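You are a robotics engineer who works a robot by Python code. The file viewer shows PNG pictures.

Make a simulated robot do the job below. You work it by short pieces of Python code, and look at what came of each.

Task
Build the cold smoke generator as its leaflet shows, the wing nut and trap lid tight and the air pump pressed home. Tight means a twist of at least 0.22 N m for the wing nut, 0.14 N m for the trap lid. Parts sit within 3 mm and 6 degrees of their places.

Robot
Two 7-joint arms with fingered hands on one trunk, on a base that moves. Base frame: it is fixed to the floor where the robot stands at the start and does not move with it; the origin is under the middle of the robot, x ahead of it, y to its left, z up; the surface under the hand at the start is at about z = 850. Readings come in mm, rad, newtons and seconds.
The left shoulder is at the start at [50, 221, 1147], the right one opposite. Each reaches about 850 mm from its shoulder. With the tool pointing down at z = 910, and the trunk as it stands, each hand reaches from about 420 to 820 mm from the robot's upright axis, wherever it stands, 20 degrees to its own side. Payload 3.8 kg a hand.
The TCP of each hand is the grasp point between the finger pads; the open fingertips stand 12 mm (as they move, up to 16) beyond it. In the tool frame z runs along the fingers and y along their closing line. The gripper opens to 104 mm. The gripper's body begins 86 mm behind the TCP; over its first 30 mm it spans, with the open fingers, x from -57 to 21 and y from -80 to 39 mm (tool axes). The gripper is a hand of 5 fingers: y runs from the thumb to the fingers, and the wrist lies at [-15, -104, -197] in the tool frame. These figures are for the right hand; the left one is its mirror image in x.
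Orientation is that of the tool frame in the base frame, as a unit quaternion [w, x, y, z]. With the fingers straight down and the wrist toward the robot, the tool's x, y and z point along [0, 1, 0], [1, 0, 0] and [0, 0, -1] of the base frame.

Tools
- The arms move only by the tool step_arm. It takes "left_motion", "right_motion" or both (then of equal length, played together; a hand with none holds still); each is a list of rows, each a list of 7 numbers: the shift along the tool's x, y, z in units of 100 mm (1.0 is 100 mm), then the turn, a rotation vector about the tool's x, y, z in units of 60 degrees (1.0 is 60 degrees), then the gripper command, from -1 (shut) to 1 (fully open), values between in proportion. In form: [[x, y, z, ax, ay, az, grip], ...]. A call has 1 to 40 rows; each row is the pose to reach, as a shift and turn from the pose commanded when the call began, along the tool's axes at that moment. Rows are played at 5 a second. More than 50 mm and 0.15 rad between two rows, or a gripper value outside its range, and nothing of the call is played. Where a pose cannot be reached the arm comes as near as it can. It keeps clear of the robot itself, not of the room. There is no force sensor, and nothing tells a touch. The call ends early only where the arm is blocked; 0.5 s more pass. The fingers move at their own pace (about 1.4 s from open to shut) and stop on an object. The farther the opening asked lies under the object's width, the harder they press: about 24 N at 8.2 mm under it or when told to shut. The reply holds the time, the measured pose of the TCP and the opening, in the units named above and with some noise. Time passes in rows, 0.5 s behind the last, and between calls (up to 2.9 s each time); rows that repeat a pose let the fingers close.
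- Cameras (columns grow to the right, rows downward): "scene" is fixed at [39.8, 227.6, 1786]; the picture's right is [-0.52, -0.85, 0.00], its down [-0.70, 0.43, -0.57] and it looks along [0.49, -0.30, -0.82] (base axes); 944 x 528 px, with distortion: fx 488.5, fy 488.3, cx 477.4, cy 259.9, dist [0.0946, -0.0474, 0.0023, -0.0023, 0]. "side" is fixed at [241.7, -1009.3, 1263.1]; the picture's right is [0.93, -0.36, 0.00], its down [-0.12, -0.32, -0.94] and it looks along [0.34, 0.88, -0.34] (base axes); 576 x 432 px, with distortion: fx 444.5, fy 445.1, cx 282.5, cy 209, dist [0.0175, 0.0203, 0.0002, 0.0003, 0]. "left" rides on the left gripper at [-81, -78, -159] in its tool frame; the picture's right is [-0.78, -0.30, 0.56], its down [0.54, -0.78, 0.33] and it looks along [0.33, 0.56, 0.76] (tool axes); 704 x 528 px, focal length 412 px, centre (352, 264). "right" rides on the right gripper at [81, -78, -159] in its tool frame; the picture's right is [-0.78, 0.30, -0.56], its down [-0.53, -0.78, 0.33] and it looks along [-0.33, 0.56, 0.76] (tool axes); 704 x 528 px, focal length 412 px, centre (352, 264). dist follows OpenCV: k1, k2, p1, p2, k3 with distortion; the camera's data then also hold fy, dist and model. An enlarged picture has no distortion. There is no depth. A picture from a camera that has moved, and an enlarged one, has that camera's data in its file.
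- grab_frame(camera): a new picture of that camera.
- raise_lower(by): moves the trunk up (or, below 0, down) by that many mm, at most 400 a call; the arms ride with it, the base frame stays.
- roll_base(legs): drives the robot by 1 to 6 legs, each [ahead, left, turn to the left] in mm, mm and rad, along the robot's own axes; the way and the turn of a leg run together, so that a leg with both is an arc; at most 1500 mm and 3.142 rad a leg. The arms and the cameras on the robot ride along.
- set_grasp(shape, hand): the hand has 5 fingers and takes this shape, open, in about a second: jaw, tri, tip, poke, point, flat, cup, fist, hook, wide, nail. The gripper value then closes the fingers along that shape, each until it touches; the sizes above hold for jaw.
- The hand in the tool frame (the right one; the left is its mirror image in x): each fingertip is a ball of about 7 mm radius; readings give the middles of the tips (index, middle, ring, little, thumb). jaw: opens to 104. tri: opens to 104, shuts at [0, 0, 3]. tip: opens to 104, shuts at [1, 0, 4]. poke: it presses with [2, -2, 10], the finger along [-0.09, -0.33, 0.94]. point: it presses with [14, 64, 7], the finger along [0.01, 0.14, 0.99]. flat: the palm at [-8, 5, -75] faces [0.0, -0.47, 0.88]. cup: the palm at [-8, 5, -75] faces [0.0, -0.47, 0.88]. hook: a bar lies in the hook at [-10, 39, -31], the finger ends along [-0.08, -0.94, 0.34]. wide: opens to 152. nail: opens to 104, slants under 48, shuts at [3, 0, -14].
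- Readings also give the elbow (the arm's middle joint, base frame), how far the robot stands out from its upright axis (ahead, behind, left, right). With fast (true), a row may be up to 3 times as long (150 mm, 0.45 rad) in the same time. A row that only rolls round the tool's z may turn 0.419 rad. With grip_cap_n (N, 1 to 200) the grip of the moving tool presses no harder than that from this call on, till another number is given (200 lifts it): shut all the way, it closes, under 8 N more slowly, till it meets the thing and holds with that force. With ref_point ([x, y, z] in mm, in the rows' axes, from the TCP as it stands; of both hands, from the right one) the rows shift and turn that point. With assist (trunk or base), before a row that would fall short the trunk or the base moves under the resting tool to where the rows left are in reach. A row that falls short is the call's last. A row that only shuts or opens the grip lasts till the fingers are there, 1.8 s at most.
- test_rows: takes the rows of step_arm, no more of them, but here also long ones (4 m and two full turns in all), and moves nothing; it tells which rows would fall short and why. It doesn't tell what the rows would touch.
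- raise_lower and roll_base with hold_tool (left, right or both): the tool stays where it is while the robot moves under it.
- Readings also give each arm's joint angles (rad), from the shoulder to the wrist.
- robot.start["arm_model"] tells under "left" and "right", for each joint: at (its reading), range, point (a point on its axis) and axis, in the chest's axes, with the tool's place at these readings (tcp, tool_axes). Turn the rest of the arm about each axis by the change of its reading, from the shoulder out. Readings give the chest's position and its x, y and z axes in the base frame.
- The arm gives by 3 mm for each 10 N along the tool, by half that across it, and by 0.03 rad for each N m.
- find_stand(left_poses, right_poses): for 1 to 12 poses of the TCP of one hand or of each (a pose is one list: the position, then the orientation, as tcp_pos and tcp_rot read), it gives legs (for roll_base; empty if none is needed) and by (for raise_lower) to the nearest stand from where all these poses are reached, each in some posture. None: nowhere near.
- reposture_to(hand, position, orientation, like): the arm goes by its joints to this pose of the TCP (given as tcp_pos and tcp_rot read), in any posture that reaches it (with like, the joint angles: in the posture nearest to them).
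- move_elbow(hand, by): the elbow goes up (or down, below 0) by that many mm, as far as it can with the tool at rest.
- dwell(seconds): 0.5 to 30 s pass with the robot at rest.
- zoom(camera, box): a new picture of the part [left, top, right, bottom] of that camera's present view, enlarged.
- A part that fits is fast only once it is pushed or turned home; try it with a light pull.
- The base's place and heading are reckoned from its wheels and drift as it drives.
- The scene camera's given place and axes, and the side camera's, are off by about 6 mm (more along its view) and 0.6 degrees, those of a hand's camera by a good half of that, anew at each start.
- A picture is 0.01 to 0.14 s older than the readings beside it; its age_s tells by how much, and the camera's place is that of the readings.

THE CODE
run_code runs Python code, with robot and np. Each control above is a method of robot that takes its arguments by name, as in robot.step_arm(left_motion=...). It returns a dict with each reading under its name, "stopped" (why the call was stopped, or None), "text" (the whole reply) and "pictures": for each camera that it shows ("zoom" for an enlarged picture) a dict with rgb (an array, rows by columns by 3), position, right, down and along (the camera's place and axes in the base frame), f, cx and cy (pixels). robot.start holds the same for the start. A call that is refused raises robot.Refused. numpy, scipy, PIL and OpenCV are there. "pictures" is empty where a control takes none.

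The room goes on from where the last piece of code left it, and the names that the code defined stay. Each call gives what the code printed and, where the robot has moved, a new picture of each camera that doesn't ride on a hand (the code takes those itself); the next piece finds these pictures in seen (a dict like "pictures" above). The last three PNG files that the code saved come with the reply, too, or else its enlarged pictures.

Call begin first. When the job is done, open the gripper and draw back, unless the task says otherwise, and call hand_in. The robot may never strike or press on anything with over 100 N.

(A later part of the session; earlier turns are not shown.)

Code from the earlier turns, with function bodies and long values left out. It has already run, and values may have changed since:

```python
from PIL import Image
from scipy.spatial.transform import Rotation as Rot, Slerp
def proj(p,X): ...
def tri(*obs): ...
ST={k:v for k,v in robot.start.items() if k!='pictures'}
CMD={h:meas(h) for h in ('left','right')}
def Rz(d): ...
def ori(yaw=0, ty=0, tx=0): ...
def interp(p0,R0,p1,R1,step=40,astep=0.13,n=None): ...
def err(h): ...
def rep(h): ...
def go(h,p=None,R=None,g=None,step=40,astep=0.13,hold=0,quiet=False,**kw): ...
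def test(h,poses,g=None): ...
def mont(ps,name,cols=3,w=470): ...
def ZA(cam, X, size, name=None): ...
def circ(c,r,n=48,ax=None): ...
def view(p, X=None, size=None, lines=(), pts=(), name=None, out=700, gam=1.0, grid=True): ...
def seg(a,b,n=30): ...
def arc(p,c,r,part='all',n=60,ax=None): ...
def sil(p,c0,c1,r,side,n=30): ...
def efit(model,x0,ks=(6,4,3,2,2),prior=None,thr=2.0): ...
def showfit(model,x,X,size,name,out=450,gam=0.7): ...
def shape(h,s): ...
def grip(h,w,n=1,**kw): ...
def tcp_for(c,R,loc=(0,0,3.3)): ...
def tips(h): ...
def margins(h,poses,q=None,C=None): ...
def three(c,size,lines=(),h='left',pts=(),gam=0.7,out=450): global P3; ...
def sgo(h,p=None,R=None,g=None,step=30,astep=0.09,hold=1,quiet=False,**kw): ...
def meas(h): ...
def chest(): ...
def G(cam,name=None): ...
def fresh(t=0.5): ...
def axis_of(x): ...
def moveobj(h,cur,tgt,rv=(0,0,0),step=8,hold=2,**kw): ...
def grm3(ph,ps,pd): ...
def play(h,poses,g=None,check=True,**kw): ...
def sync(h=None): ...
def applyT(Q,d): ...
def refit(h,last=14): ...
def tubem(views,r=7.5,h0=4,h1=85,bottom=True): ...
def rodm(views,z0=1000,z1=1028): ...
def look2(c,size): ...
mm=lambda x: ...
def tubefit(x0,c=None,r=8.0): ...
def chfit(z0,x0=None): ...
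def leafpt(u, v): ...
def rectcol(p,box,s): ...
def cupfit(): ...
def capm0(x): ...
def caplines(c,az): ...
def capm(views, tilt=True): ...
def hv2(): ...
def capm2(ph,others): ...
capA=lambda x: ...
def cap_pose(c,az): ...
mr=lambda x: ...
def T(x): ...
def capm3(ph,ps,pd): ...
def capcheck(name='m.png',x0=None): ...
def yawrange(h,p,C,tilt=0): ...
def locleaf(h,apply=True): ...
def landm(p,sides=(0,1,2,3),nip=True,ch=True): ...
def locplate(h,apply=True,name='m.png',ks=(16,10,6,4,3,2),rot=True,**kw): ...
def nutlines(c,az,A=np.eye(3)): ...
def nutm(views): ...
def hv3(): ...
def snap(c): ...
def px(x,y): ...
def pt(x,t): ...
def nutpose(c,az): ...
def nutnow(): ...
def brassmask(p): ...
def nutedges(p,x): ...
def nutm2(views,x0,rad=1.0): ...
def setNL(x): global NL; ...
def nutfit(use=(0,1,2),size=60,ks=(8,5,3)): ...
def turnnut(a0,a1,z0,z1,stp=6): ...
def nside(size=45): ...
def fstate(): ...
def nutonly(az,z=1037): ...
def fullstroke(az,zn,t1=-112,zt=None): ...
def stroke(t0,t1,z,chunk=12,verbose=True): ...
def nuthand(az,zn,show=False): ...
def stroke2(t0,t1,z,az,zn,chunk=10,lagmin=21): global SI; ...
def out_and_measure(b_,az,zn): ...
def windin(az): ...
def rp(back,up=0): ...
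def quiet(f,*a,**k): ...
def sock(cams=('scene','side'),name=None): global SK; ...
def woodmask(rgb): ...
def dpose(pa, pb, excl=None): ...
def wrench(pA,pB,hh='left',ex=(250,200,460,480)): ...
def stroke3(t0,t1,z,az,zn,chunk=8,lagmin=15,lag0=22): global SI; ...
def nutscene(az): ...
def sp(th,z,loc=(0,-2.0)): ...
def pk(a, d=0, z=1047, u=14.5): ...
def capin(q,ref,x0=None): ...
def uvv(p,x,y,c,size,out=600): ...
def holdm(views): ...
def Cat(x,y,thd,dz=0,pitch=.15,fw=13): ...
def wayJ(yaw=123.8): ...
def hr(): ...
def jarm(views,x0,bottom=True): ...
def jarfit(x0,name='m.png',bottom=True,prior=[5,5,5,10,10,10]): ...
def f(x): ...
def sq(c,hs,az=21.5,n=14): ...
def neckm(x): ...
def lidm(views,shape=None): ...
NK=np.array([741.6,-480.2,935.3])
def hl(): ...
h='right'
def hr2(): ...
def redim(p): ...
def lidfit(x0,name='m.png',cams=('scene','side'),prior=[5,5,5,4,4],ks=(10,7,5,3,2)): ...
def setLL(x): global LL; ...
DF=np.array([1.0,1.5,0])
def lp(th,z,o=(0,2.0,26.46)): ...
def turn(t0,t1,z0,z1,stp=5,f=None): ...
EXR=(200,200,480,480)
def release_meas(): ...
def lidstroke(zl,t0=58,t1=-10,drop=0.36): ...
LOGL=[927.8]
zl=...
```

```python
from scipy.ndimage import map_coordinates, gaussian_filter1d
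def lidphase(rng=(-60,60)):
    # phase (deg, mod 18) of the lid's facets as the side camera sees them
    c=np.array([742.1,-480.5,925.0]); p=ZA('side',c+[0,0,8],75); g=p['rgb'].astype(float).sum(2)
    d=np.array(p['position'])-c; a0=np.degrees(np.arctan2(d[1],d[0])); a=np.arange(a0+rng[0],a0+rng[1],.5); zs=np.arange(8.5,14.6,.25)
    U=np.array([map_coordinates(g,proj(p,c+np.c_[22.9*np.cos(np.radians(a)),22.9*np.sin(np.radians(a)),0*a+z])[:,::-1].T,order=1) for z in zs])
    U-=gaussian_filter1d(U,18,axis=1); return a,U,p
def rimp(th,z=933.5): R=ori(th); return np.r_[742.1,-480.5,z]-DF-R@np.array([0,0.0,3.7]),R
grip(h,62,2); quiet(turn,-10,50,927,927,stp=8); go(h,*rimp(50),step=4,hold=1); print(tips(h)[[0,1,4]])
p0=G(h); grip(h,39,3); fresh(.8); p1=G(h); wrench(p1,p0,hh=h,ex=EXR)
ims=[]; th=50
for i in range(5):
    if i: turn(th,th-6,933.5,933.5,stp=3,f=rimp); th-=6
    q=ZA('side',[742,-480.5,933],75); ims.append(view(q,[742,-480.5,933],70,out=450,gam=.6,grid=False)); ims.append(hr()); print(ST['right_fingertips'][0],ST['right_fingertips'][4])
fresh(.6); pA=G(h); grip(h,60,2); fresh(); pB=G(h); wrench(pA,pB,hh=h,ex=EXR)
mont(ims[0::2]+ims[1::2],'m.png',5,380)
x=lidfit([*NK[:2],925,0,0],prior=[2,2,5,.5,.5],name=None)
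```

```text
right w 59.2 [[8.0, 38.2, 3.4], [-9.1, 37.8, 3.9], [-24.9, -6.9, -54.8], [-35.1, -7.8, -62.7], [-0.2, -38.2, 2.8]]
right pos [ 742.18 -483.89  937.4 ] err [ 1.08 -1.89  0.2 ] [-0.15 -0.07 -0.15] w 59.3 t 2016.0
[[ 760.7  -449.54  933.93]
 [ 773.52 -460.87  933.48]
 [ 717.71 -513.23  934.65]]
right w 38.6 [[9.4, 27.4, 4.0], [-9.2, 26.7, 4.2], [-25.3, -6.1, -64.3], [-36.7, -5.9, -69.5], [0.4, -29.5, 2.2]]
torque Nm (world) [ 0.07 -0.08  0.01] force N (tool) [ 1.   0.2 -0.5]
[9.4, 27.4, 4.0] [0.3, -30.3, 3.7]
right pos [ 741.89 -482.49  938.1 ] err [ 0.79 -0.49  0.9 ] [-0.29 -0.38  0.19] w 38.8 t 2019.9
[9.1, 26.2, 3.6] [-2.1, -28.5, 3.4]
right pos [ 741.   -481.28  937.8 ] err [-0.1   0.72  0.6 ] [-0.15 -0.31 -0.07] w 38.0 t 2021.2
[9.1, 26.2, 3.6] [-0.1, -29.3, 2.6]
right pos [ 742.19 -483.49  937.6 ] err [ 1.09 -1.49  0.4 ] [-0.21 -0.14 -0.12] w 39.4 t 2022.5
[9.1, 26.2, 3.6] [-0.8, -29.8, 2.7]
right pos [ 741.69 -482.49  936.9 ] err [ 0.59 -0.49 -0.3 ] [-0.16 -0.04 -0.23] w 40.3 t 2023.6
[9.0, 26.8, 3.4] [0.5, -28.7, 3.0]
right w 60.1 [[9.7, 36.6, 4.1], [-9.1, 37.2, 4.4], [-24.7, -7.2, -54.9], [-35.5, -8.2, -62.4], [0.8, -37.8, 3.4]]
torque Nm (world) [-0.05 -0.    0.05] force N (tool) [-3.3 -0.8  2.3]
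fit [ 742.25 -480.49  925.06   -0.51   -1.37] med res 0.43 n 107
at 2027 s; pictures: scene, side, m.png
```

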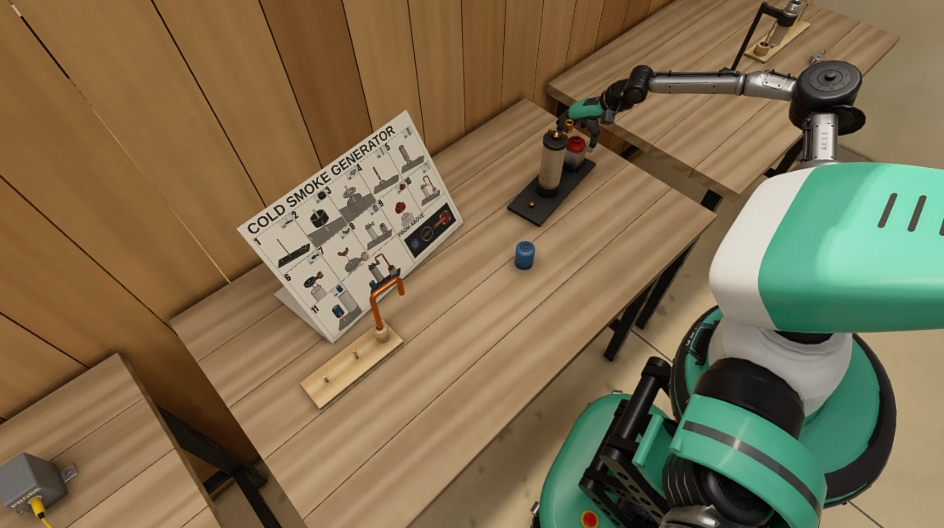

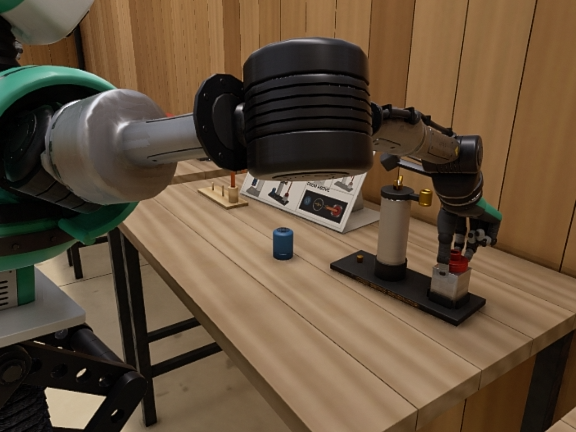

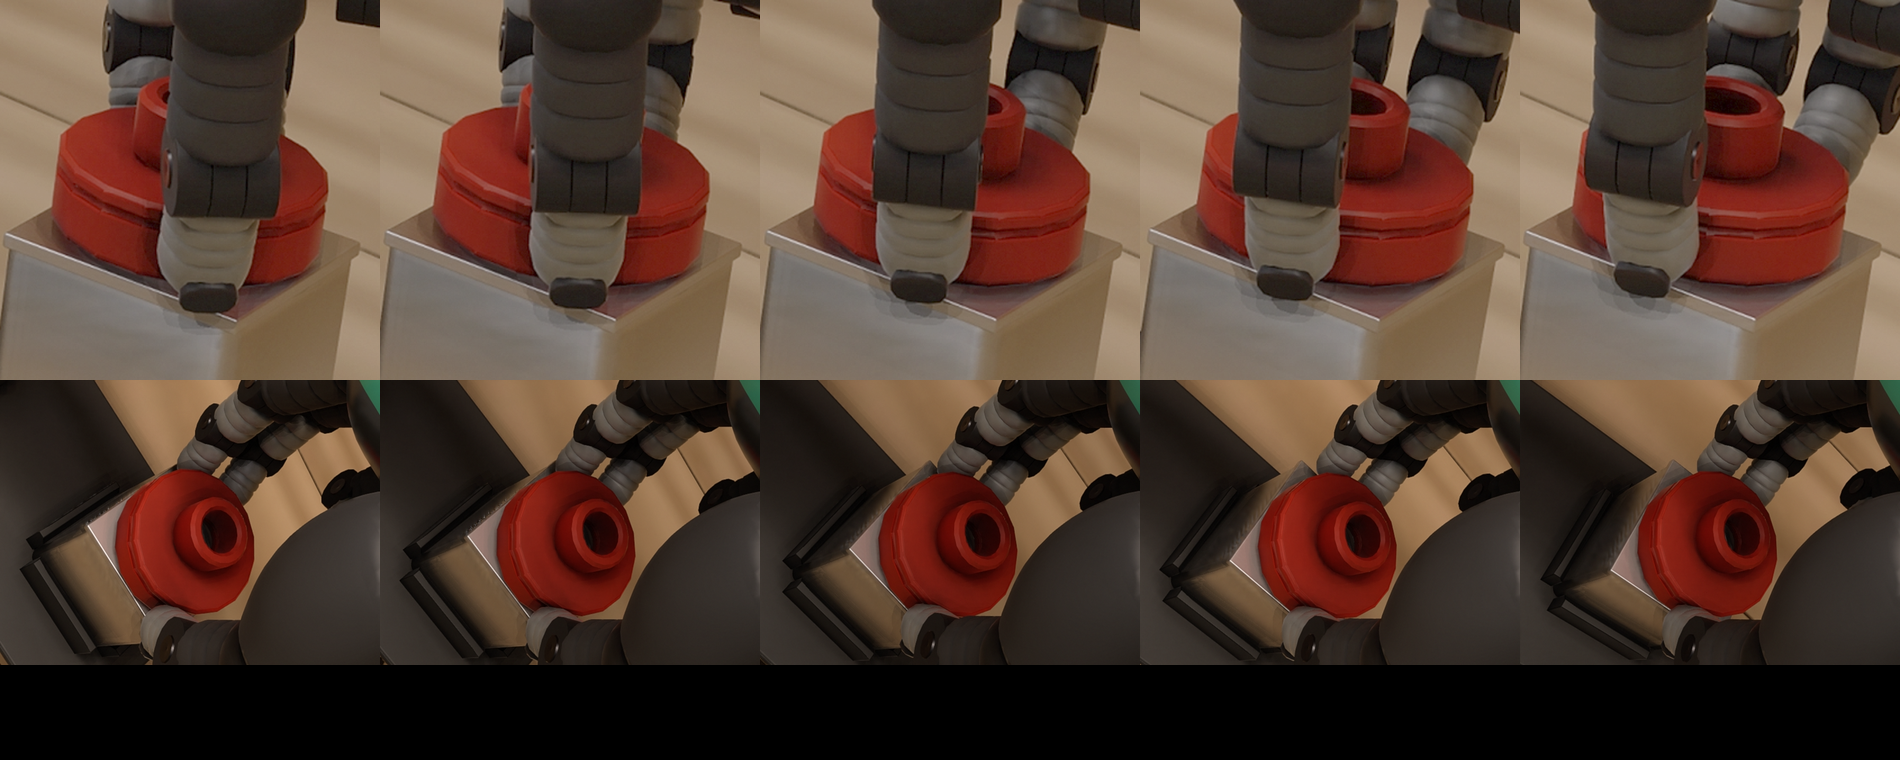

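```python
A_=[Image.fromarray(np.array(i)).crop((190,130,420,360)).resize((380,380),Image.LANCZOS) for i in ims[0::2]]
B_=[Image.fromarray((255*(i['rgb']/255.)**.6).astype(np.uint8)).crop((190,150,490,450)).resize((380,380),Image.LANCZOS) for i in ims[1::2]]
mont(A_+B_,'m.png',5,380)
```

```text
at 2027 s; pictures: m.png
```

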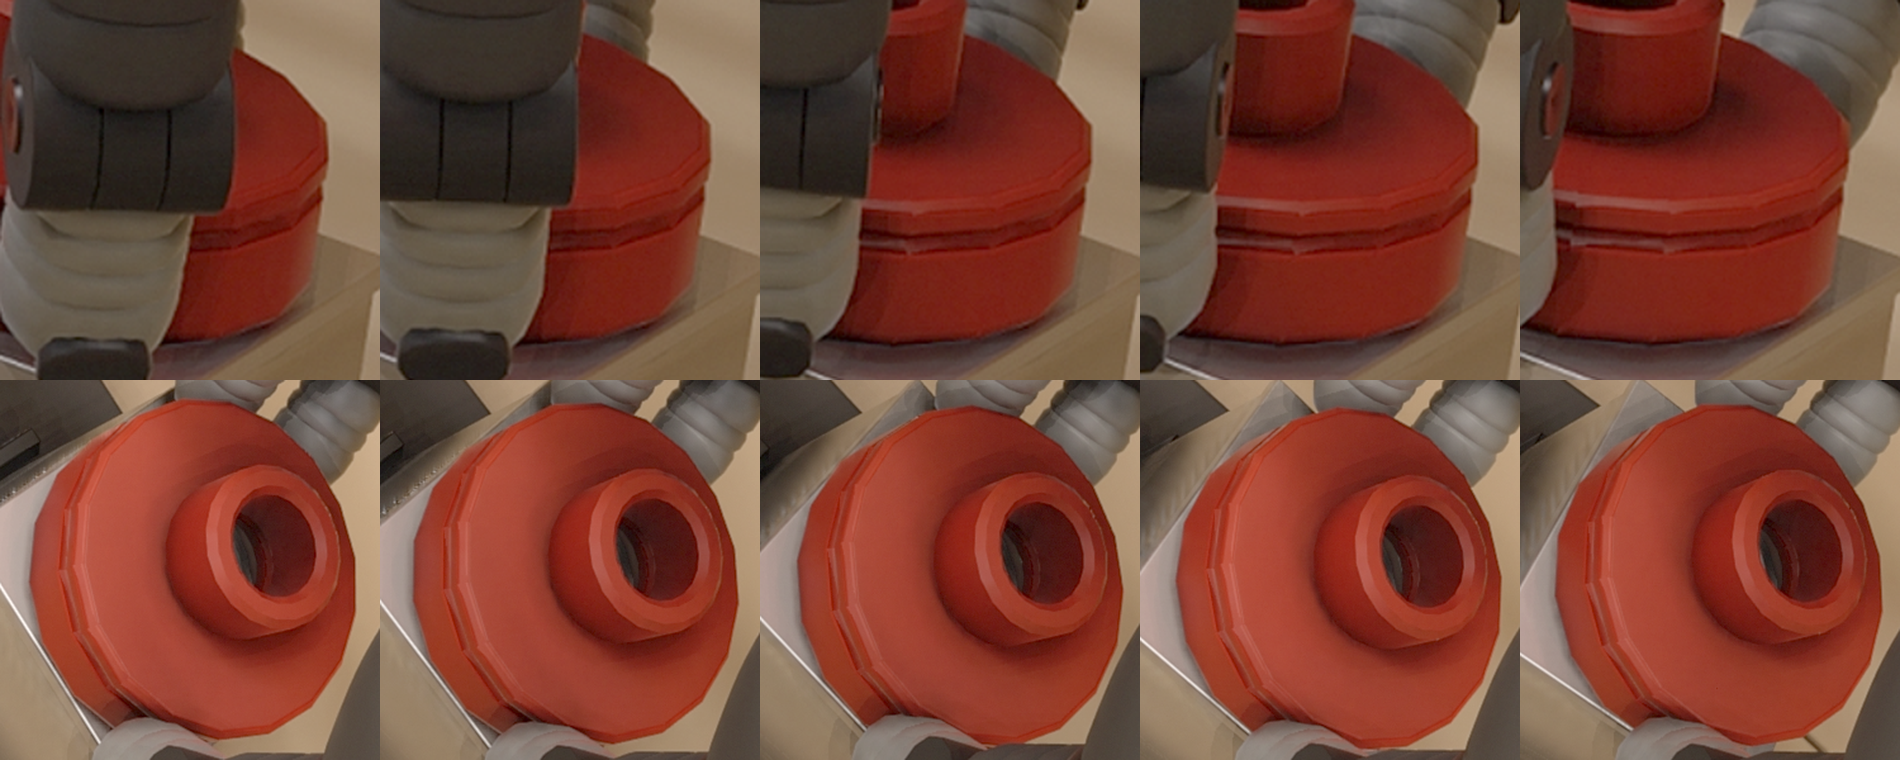

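```python
def facet(q): return Image.fromarray(np.array(view(q,[742,-480.5,933],70,out=450,gam=.6,grid=False))).crop((190,130,420,360)).resize((380,380),Image.LANCZOS)
turn(26,44,933.5,932.5,stp=6,f=rimp)
p0=G(h); grip(h,None,3); fresh(1.0); print(ST['right_gripper_width'],ST['right_fingertips']); p1=G(h); wrench(p1,p0,hh=h,ex=EXR)
ims=[]; th=44
for i in range(5):
    if i: 
        play(h,[rimp(th-3,932.5),rimp(th-6,932.5)],check=False); th-=6; rep(h)
    pA=G(h); q=ZA('side',[742,-480.5,933],75); ims.append(facet(q)); print(ST['right_fingertips'][0],ST['right_fingertips'][1],ST['right_fingertips'][4])
fresh(1.5); pA2=G(h); grip(h,60,2); fresh(); pB=G(h); wrench(pA,pB,hh=h,ex=EXR); wrench(pA2,pB,hh=h,ex=EXR)
mont(ims,'m.png',5,380)
x=lidfit([*NK[:2],925,0,0],prior=[2,2,5,.5,.5],name=None)
```

```text
right pos [ 741.59 -482.39  937.  ] err [ 0.49 -0.39  0.8 ] [ 0.08 -0.41  0.08] w 60.3 t 2027.7
right w 36.6 [[8.1, 24.8, 3.6], [-9.1, 24.5, 4.5], [-25.5, -7.1, -63.5], [-36.4, -7.1, -67.3], [-0.9, -29.2, 2.9]]
35.9 [[8.1, 25.8, 4.3], [-9.1, 24.5, 4.5], [-25.3, -5.7, -65.3], [-37.1, -4.3, -71.1], [0.7, -28.8, 2.1]]
torque Nm (world) [ 0.02  0.13 -0.  ] force N (tool) [-0.8  3.1  1.3]
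[8.1, 25.8, 4.3] [-9.1, 24.5, 4.5] [0.7, -28.8, 2.1]
right pos [ 741.39 -482.19  937.1 ] err [ 0.29 -0.19  0.9 ] [ 0.21 -0.36  0.03] w 35.6 t 2031.5
[8.8, 25.2, 4.6] [-7.9, 26.4, 3.3] [-1.8, -28.4, 2.6]
right pos [ 741.7  -481.89  936.9 ] err [0.6  0.11 0.7 ] [-0.12 -0.46  0.39] w 34.0 t 2032.3
[10.1, 23.4, 4.2] [-8.5, 25.2, 3.8] [-1.8, -28.4, 2.6]
right pos [ 741.69 -482.19  936.7 ] err [ 0.59 -0.19  0.5 ] [ 0.01 -0.41  0.44] w 33.7 t 2033.0
[9.9, 25.3, 3.5] [-8.5, 25.2, 3.8] [0.5, -28.8, 3.1]
right pos [ 741.8  -482.09  936.7 ] err [ 0.7  -0.09  0.5 ] [ 0.28 -0.2   0.4 ] w 33.8 t 2033.9
[9.9, 25.3, 3.5] [-8.5, 25.2, 3.8] [0.5, -28.8, 3.1]
right w 60.4 [[8.8, 36.9, 3.2], [-8.1, 36.5, 3.8], [-24.6, -7.0, -55.5], [-35.9, -7.6, -62.9], [-0.1, -39.3, 3.5]]
torque Nm (world) [-0.05 -0.05  0.35] force N (tool) [-1.5  0.4  4.4]
torque Nm (world) [-0.08 -0.06  0.48] force N (tool) [-1.6  1.2  5.5]
fit [ 742.19 -480.55  924.87   -0.66   -1.19] med res 0.4 n 106
at 2038 s; pictures: scene, side, m.png
```

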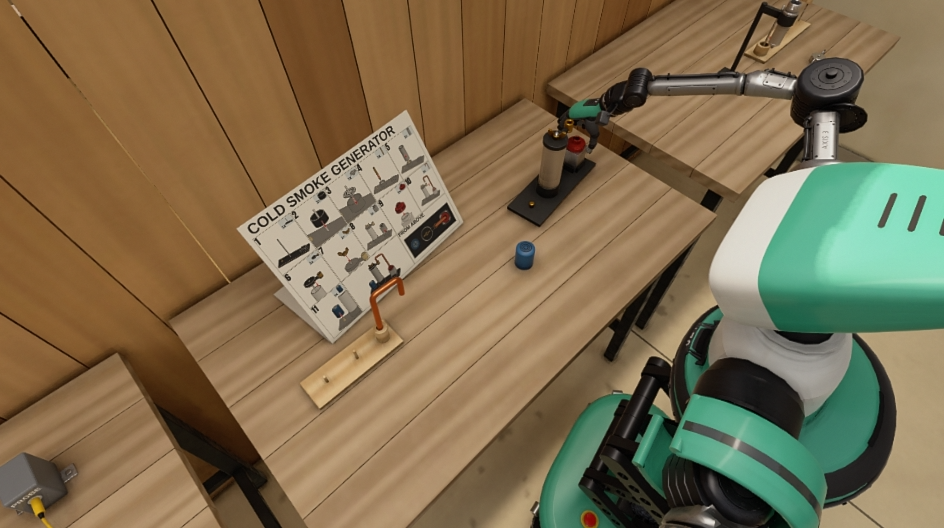

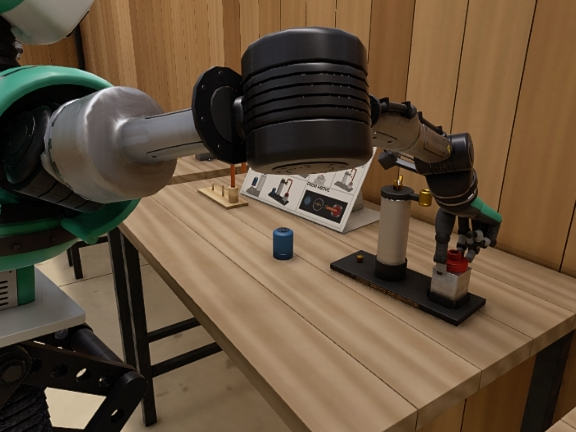

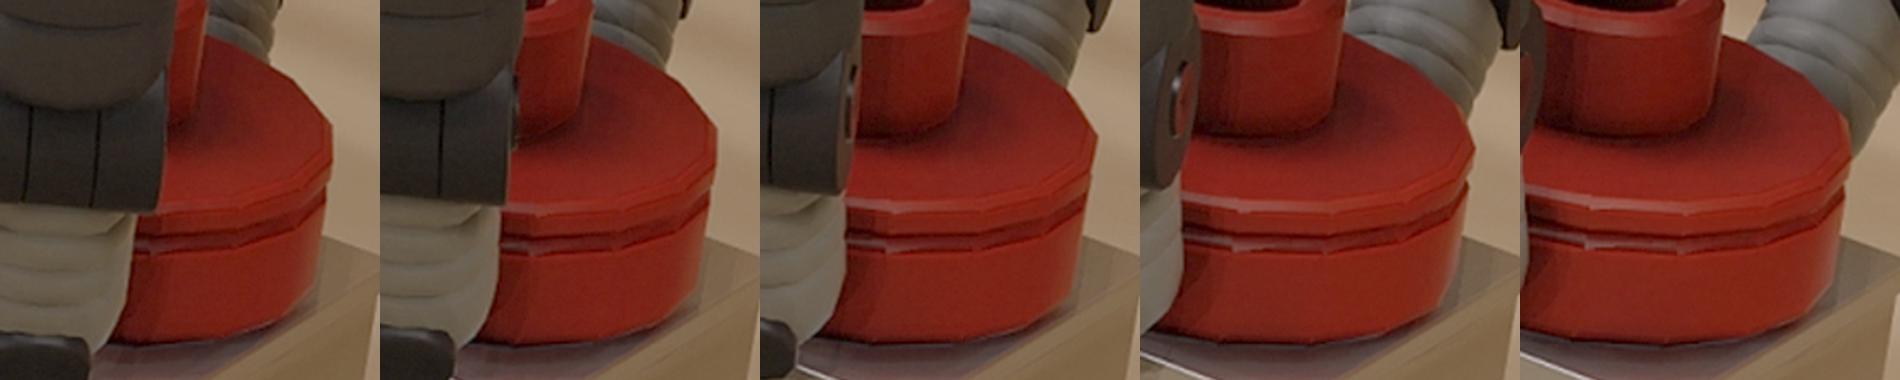

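```python
sgo(h,CMD[h][0]+[8,-22,75],ori(21.5),step=15,quiet=True); sgo(h,[620,-620,1150],ori(30),step=30,quiet=True); sgo(h,[590,-500,1300],ori(45),step=30,quiet=True); print(ST['right_elbow'])
V=look2([742,-480.3,925],110)
def jartop(x):
    c=np.array([x[0],x[1],x[2]]); o=[]
    for p in V:
        cam=Rz(19).T@(np.array(p['position'])-c)
        for k in range(4):
            if (Rz(90*k).T@cam)[0]>0:
                Q=Rz(x[3]+90*k); o.append((p,seg(c+Q@[22.74,-20,0],c+Q@[22.74,-9,0],6))); o.append((p,seg(c+Q@[22.74,20,0],c+Q@[22.74,9,0],6)))
    return o
xjt=efit(jartop,[742,-480.3,923,19],ks=(6,4,3,2)); i1=showfit(jartop,xjt,[742,-480.3,925],90,None,out=450,gam=.6)
def spm(x): return [(p,arc(p,np.array(x[:3])-[0,0,1.5],6.47,'all',n=24)) for p in V]+[(p,arc(p,np.array(x[:3])-[0,0,.6],10.3,(130,230),n=12)) for p in V]
xsp=efit(spm,[742.1,-480.5,951.5],ks=(6,4,3,2)); i2=showfit(spm,xsp,[742,-480.3,945],60,None,out=450,gam=.6)
xc,i3=capcheck(None); mont(i1+i2+i3,'m.png',4,450)
print('socket-spout',np.linalg.norm(xc[3:5]-xsp[:2]),np.degrees(np.arctan2(*(xsp[:2]-xc[3:5])[::-1])))
```

```text
[323.8, -707.9, 1276.7]
fit [ 742.18 -480.18  923.5    19.57] med res 0.25 n 46
fit [ 741.78 -480.04  952.08] med res 0.47 n 72
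fit [ 698.34 -369.82 1032.64  718.9  -421.67 1041.7 ] med res 0.41 n 150
socket az -68.82595546889024 r 55.09410373181884 plate az -68.65013355585442
socket-spout 62.69512617478127 -68.59368542547736
at 2045 s; pictures: scene, side, m.png
```

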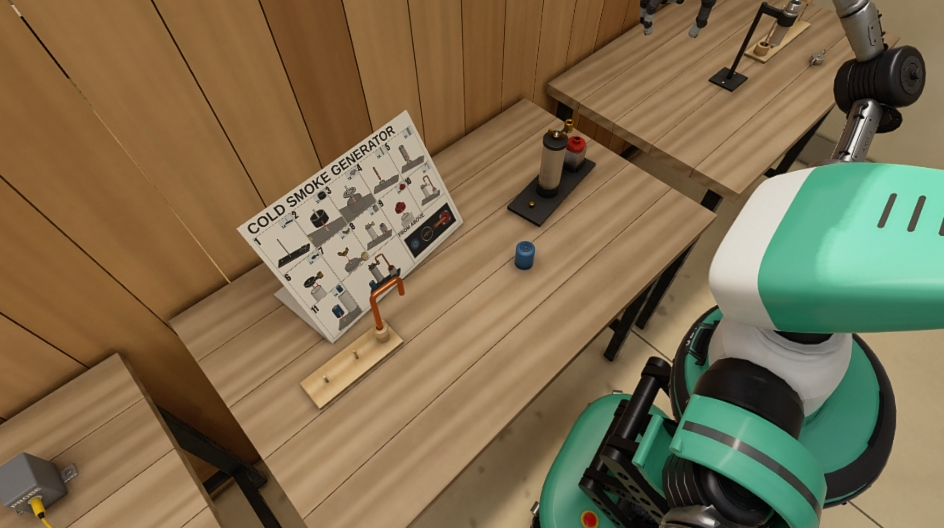

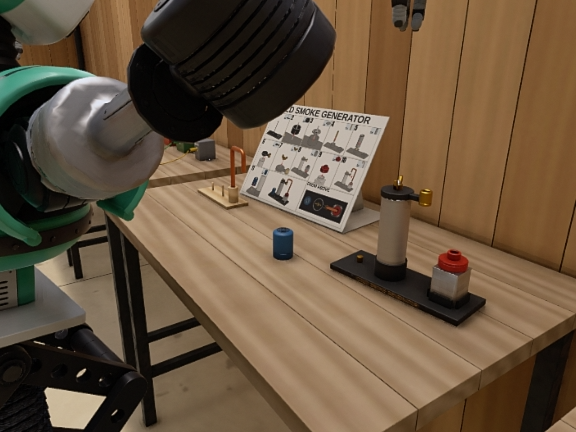

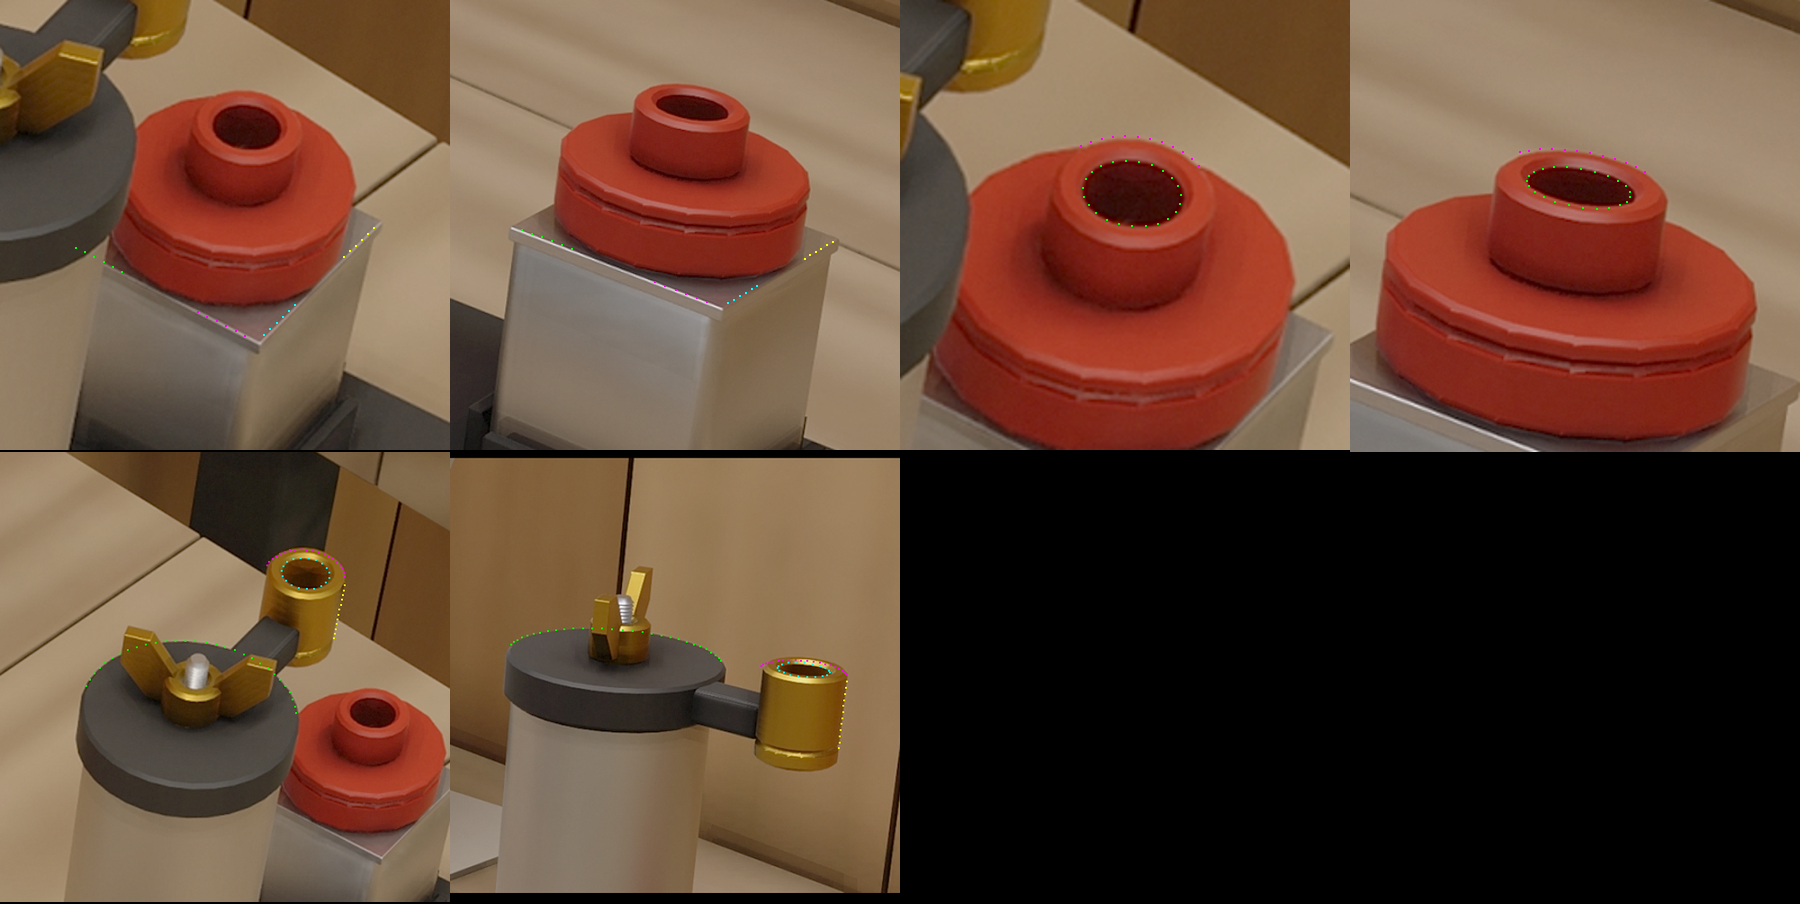

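```python
SKT=np.array([718.9,-421.7,1041.7]); SPT=np.array([741.8,-480.05,952.0])
PC=np.array([540,133,965.]); VP=look2(PC,230)
mont([view(q,PC,220,out=800,gam=.7) for q in VP],'m.png',2,800)
```

```text
at 2045 s; pictures: m.png
```

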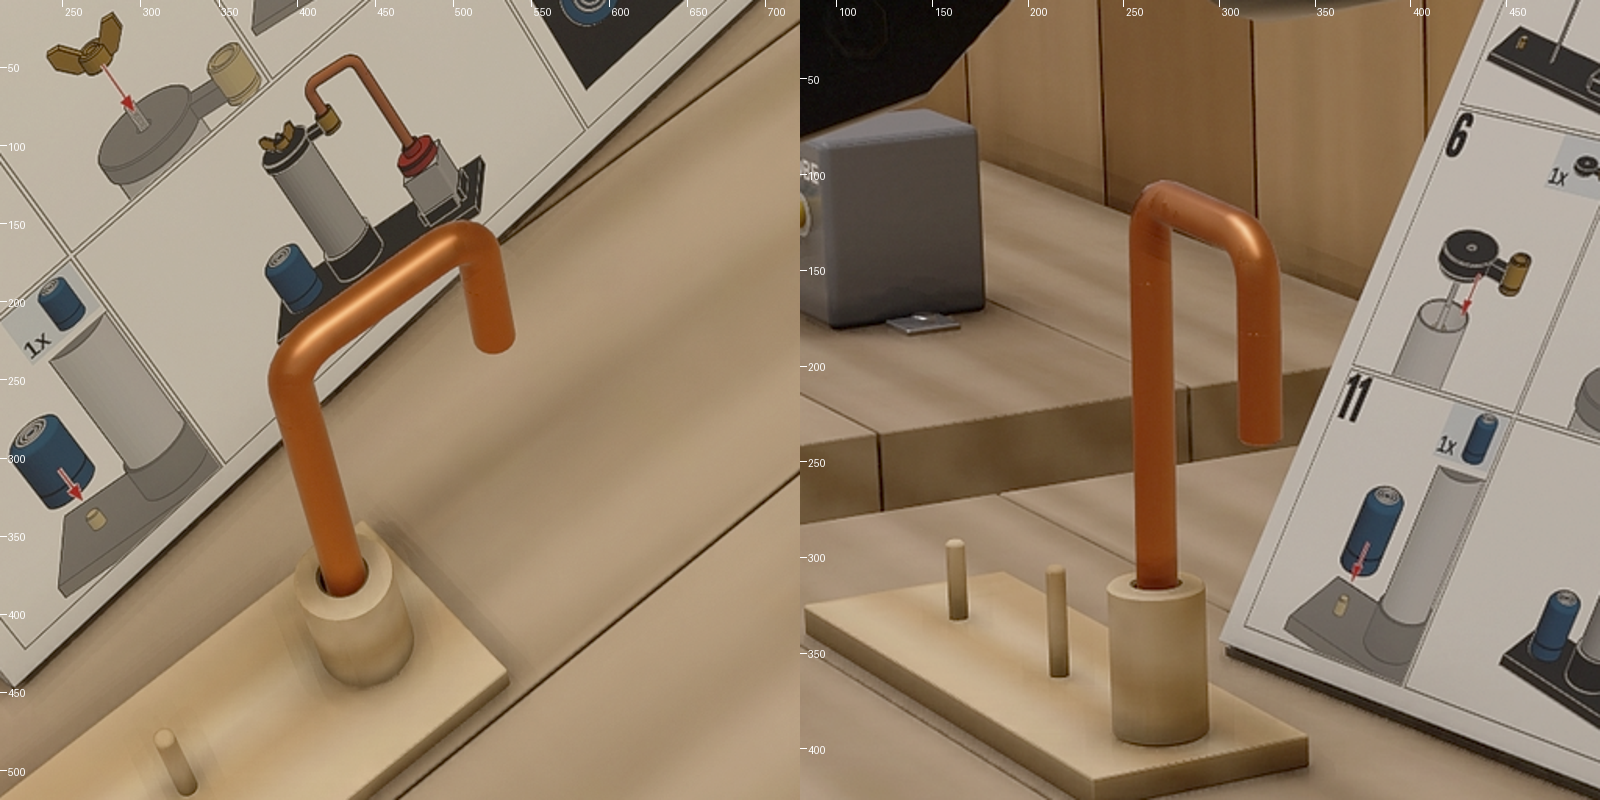

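```python
def pframe(x): return np.array(x[:3]),Rot.from_rotvec(np.radians([x[3],x[4],0])).as_matrix()@Rz(x[5])
def pipem(views,long=(20,115),short=(18,55),bar=(14,48),ends=('s',),skip={}):
    def m(x):
        c,B=pframe(x); S,Ls,r,Ll=(list(x[6:9])+[PP[3]] if len(x)==9 else (x[6:10] if len(x)>9 else PP)); P=lambda a,z:c+B@np.array([a,0,-z]); o=[]
        for i,p in enumerate(views):
            sk=skip.get(i,'')
            for s in (1,-1):
                if 'l' not in sk: o.append((p,sil(p,P(0,long[0]),P(0,long[1]),r,s,24)))
                if 's' not in sk: o.append((p,sil(p,P(S,short[0]),P(S,short[1]),r,s,12)))
                if bar and 'b' not in sk: o.append((p,sil(p,P(bar[0],0),P(bar[1],0),r,s,10)))
            if 's' in ends and 'e' not in sk: o.append((p,arc(p,P(S,Ls),r-.3,(-55,55),ax=B,n=8)))
            if 'l' in ends and 'f' not in sk: o.append((p,arc(p,P(0,Ll),r-.3,(-55,55),ax=B,n=8)))
        return o
    return m
PP=[63,68,6,160]
a=tri(uvv(VP[0],494,335,PC,220,800),uvv(VP[1],1260,438,PC,220,800)); b=tri(uvv(VP[0],345,573,PC,220,800),uvv(VP[1],1157,585,PC,220,800)); print(a,b)
m=pipem(VP); xp=efit(m,[533,163,1029,0,0,-77,63,67,6],ks=(12,9,6,4,3,2),prior=[8,8,8,5,5,10,5,8,1]); showfit(m,xp,PC,220,'m.png',out=800)
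```

```text
(array([547.86, 101.06, 961.61]), array([0.15, 0.15])) (array([533.49, 163.28, 904.15]), array([0.16, 0.16]))
fit [ 534.48  159.63 1032.04    1.7     0.38  -77.17   62.15   70.46    5.78] med res 0.24 n 187
at 2045 s; pictures: m.png
```

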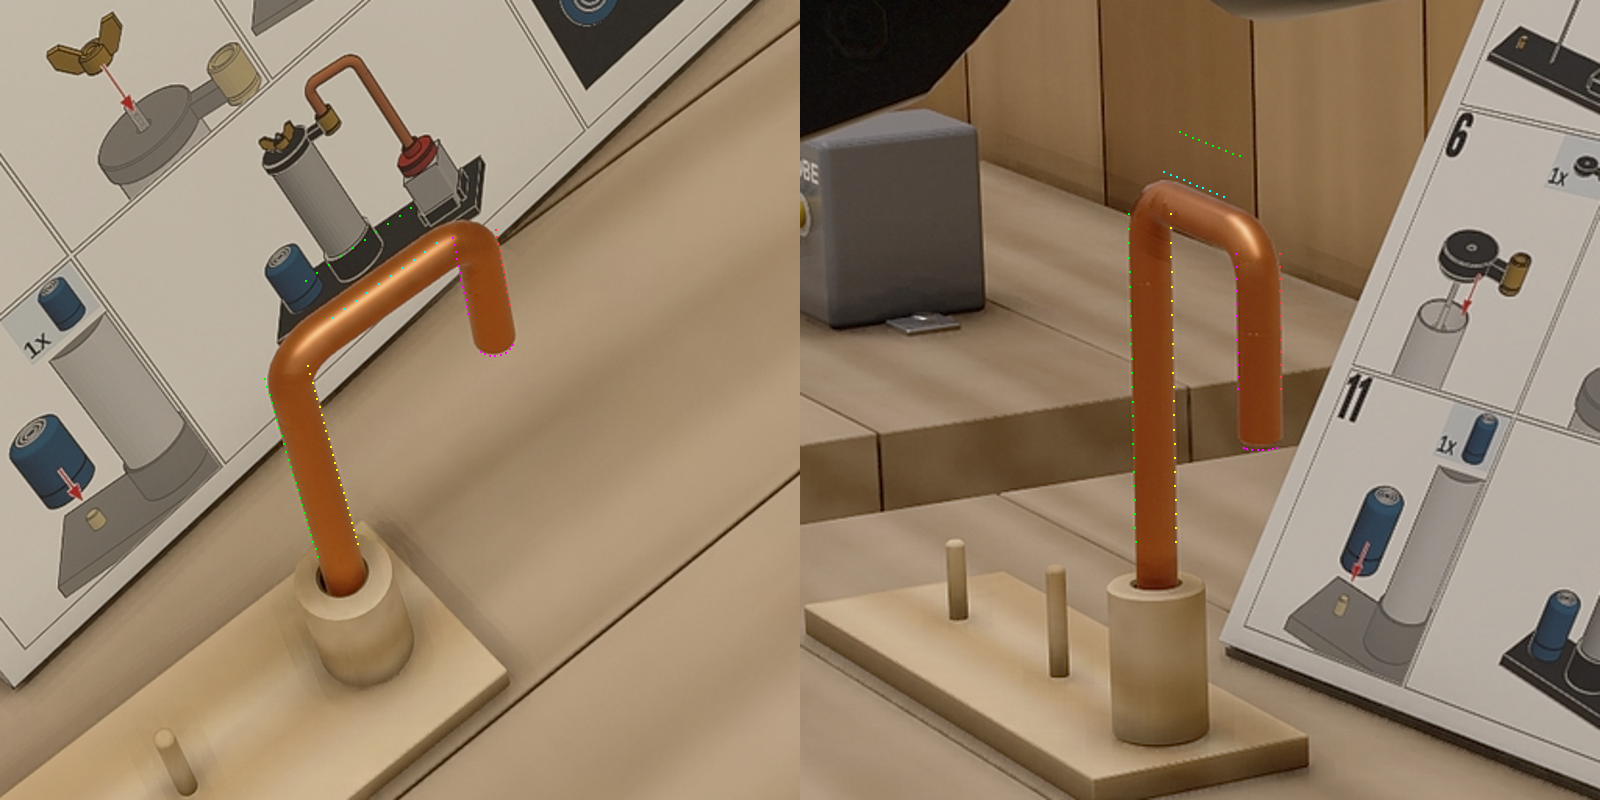

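```python
m=pipem(VP,long=(18,105),short=(18,50)); xp=efit(m,[534.4,160,1018.5,1.7,.4,-77.2,62.15,56,5.8],ks=(8,6,4,3,2),prior=[8,8,8,5,5,10,5,8,1]); showfit(m,xp,PC,220,'m.png',out=800)
```

```text
fit [ 534.14  160.01 1017.91    1.72    0.19  -77.     62.17   56.36    5.83] med res 0.24 n 208
at 2045 s; pictures: m.png
```

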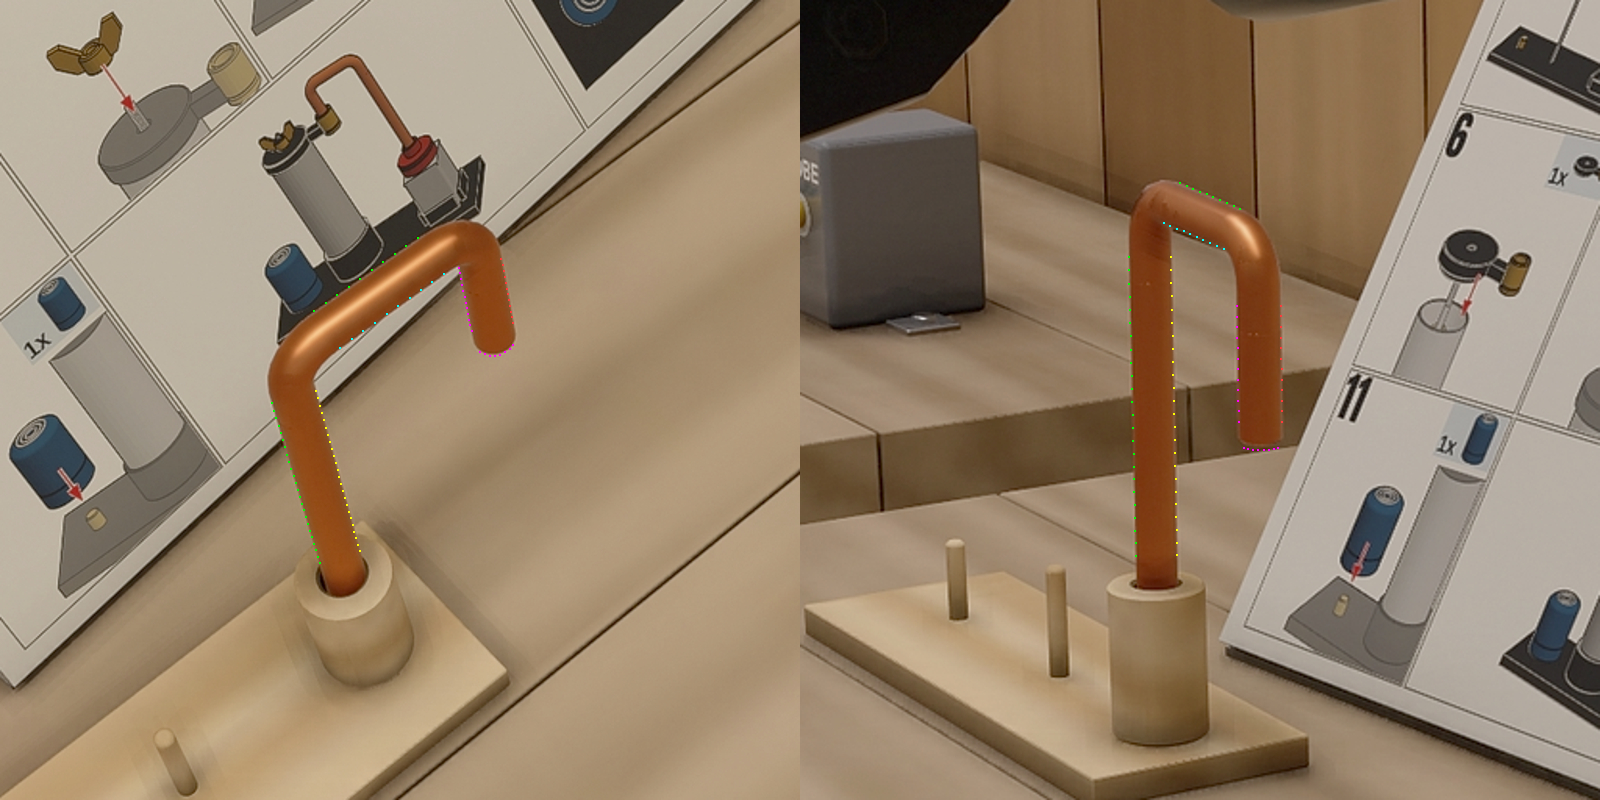

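```python
PP=[62.2,56.2,5.85,156]; h='left'; fresh(); sync(h); print(meas(h)[0],ST['left_elbow'])
shape(h,'poke'); fresh(1); tipL=np.array([-2,0.,3.1]); print(ST['left_fingertips'])
PA=np.array([533.8,161.5,0]); Rk=ori(25)
def ck(a,z=1012,rho=48): return tcp_for(PA+Rz(a)[:,0]*rho+[0,0,z],Rk,tipL),Rk
p0,R0=CMD[h]; way=interp(p0,R0,np.array([350,280,1200.]),Rk,80,.3)+interp(np.array([350,280,1200.]),Rk,*ck(-46,1100),80,.3)+[ck(a) for a in range(-46,-230,-20)]
print(test(h,way)); print(margins(h,way))
```

```text
[  14.    385.53 1248.4 ] [-158.0, 165.8, 1163.5]
[[-1.3, -0.4, 3.4], [9.2, -3.8, -47.4], [25.5, -7.0, -55.2], [36.6, -8.6, -62.7], [-6.3, -2.8, -41.0]]
every row is in reach
left fingertips at the last pose, as now bent (base frame): [[498.0, 193.0, 1011.0], [490.0, 201.0, 1061.0], [480.0, 214.0, 1069.0], [473.0, 224.0, 1076.0], [497.0, 188.0, 1055.0]]
[(0, 0.45), (0, 0.51), (0, 0.57), (0, 0.63), (0, 0.59), (0, 0.49), (0, 0.36), (0, 0.21), (0, 0.05), (0, 0.07), (0, 0.1), (0, 0.14), (0, 0.18), (0, 0.22), (0, 0.26), (0, 0.29), (0, 0.31), (0, 0.31), (0, 0.29)]
at 2048 s; pictures: scene, side
```

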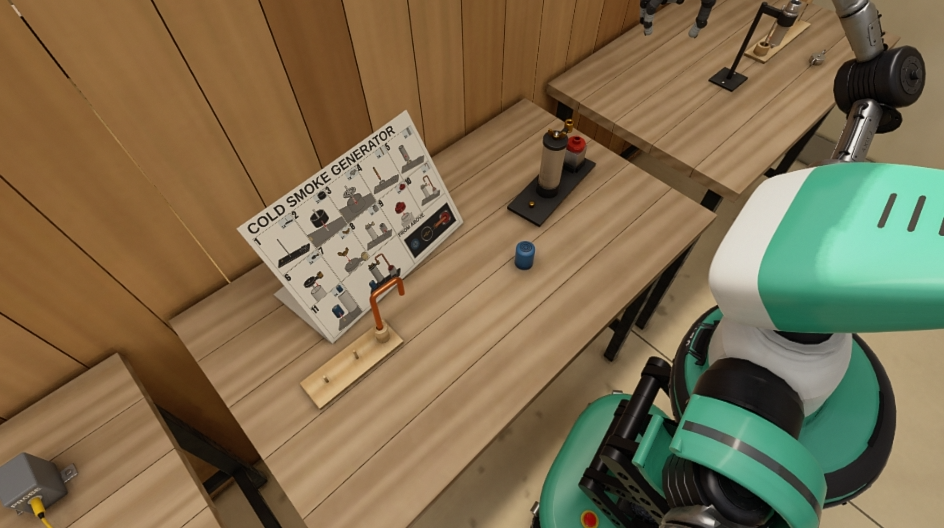

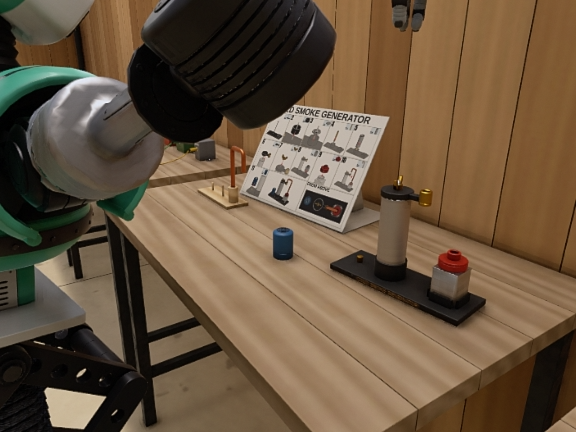

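```python
sgo(h,[350,280,1200],Rk,step=40,quiet=True); sgo(h,*ck(-44,1080),step=30); refit(h,last=3); sgo(h,*ck(-44),step=15); print(ST['left_elbow'])
tp=tips(h)[0]; mont(three(PA+[15,-25,1005],150,lines=[circ(tp,7.3)],h=h,out=600),'m.png',3,600)
```

```text
left pos [ 566.83  129.58 1081.9 ] err [-0.66 -0.39 -1.2 ] [ 0.22  0.13 -0.21] w 0.0 t 2054.7
refit left 2 [-0.71 -0.57 -1.09  0.12  0.11 -0.  ]
left pos [ 566.72  129.08 1014.7 ] err [-0.76 -0.89 -0.4 ] [ 0.22  0.13 -0.21] w 0.0 t 2056.8
[161.1, 168.1, 1115.8]
at 2057 s; pictures: scene, side, m.png
```

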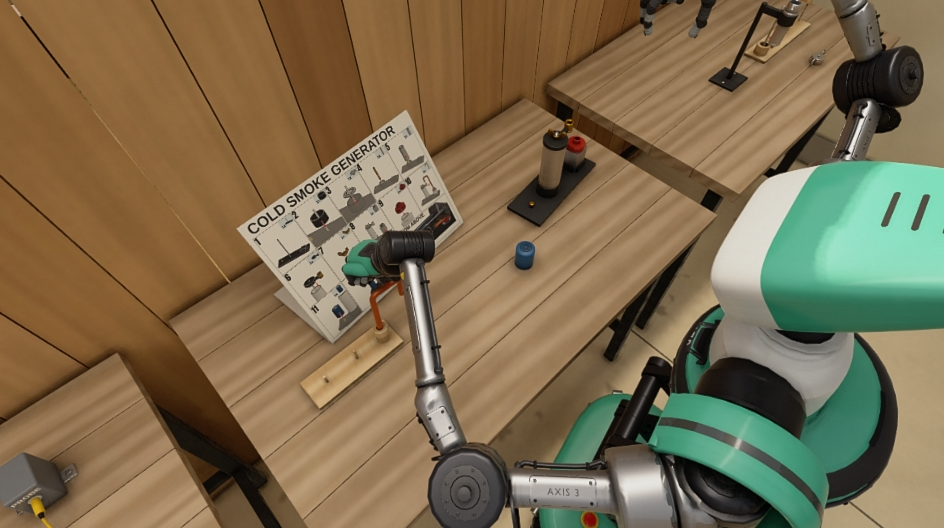

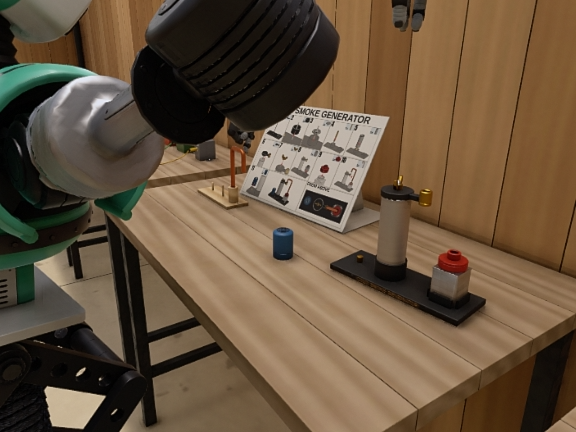

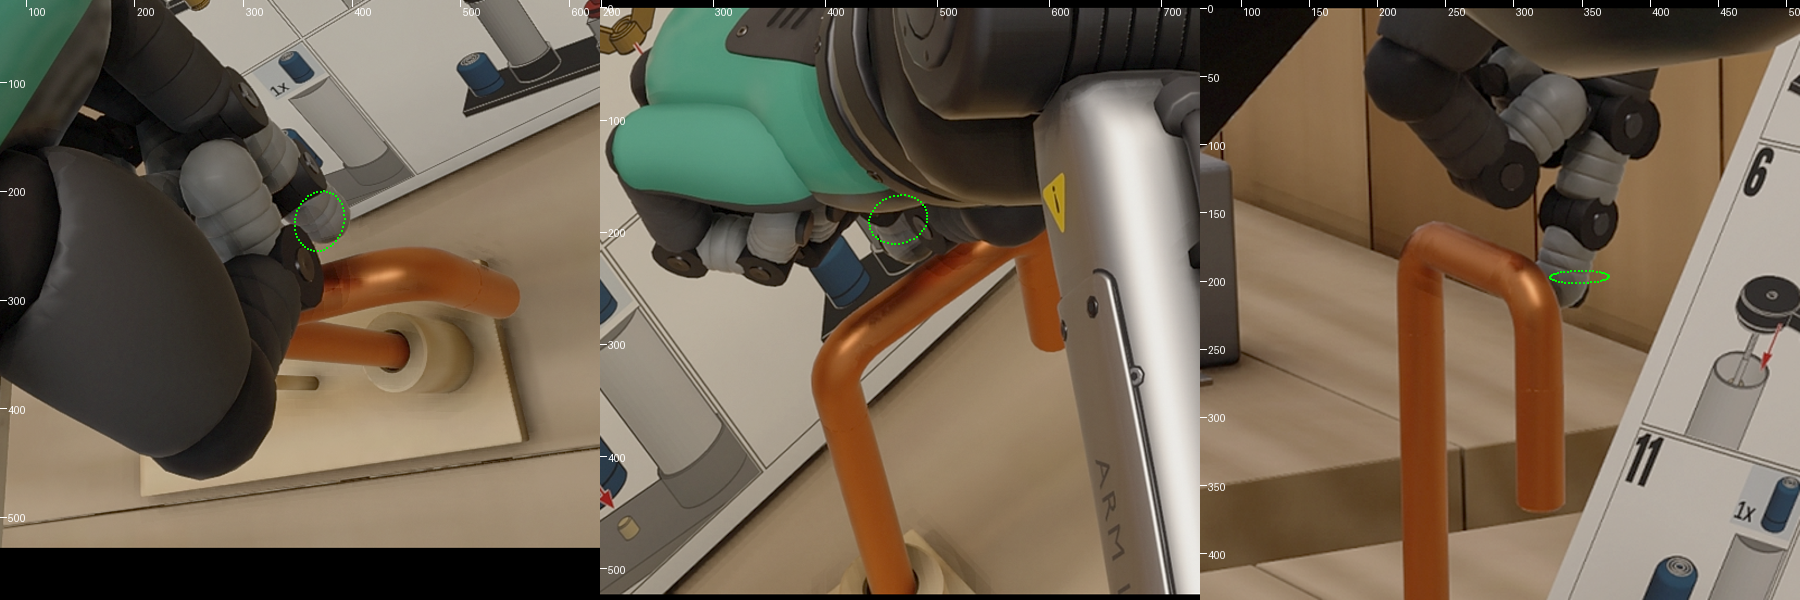

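```python
ims=[]
for a0,a1 in ((-44,-95),(-95,-160),(-160,-224)):
    play(h,[ck(a,rho=44) for a in np.linspace(a0,a1,17)[1:]]); rep(h)
    ims.append(view(ZA('side',PA+[0,0,950],240),PA+[0,0,950],240,out=500,gam=.7,grid=False))
    if np.linalg.norm(err(h)[0])>3.2: break
mont(ims,'m.png',3,500)
```

```text
left pos [ 530.06  119.22 1015.2 ] err [ 0.94 -0.26  0.1 ] [ 0.32  0.07 -0.21] w 0.0 t 2060.3
left pos [ 491.74  147.97 1014.6 ] err [ 0.14 -0.29 -0.5 ] [ 0.32  0.07 -0.21] w 0.0 t 2063.9
left pos [ 501.55  193.81 1014.3 ] err [ 0.24 -0.07 -0.8 ] [ 0.22  0.13 -0.21] w 0.0 t 2067.5
at 2067 s; pictures: scene, side, m.png
```

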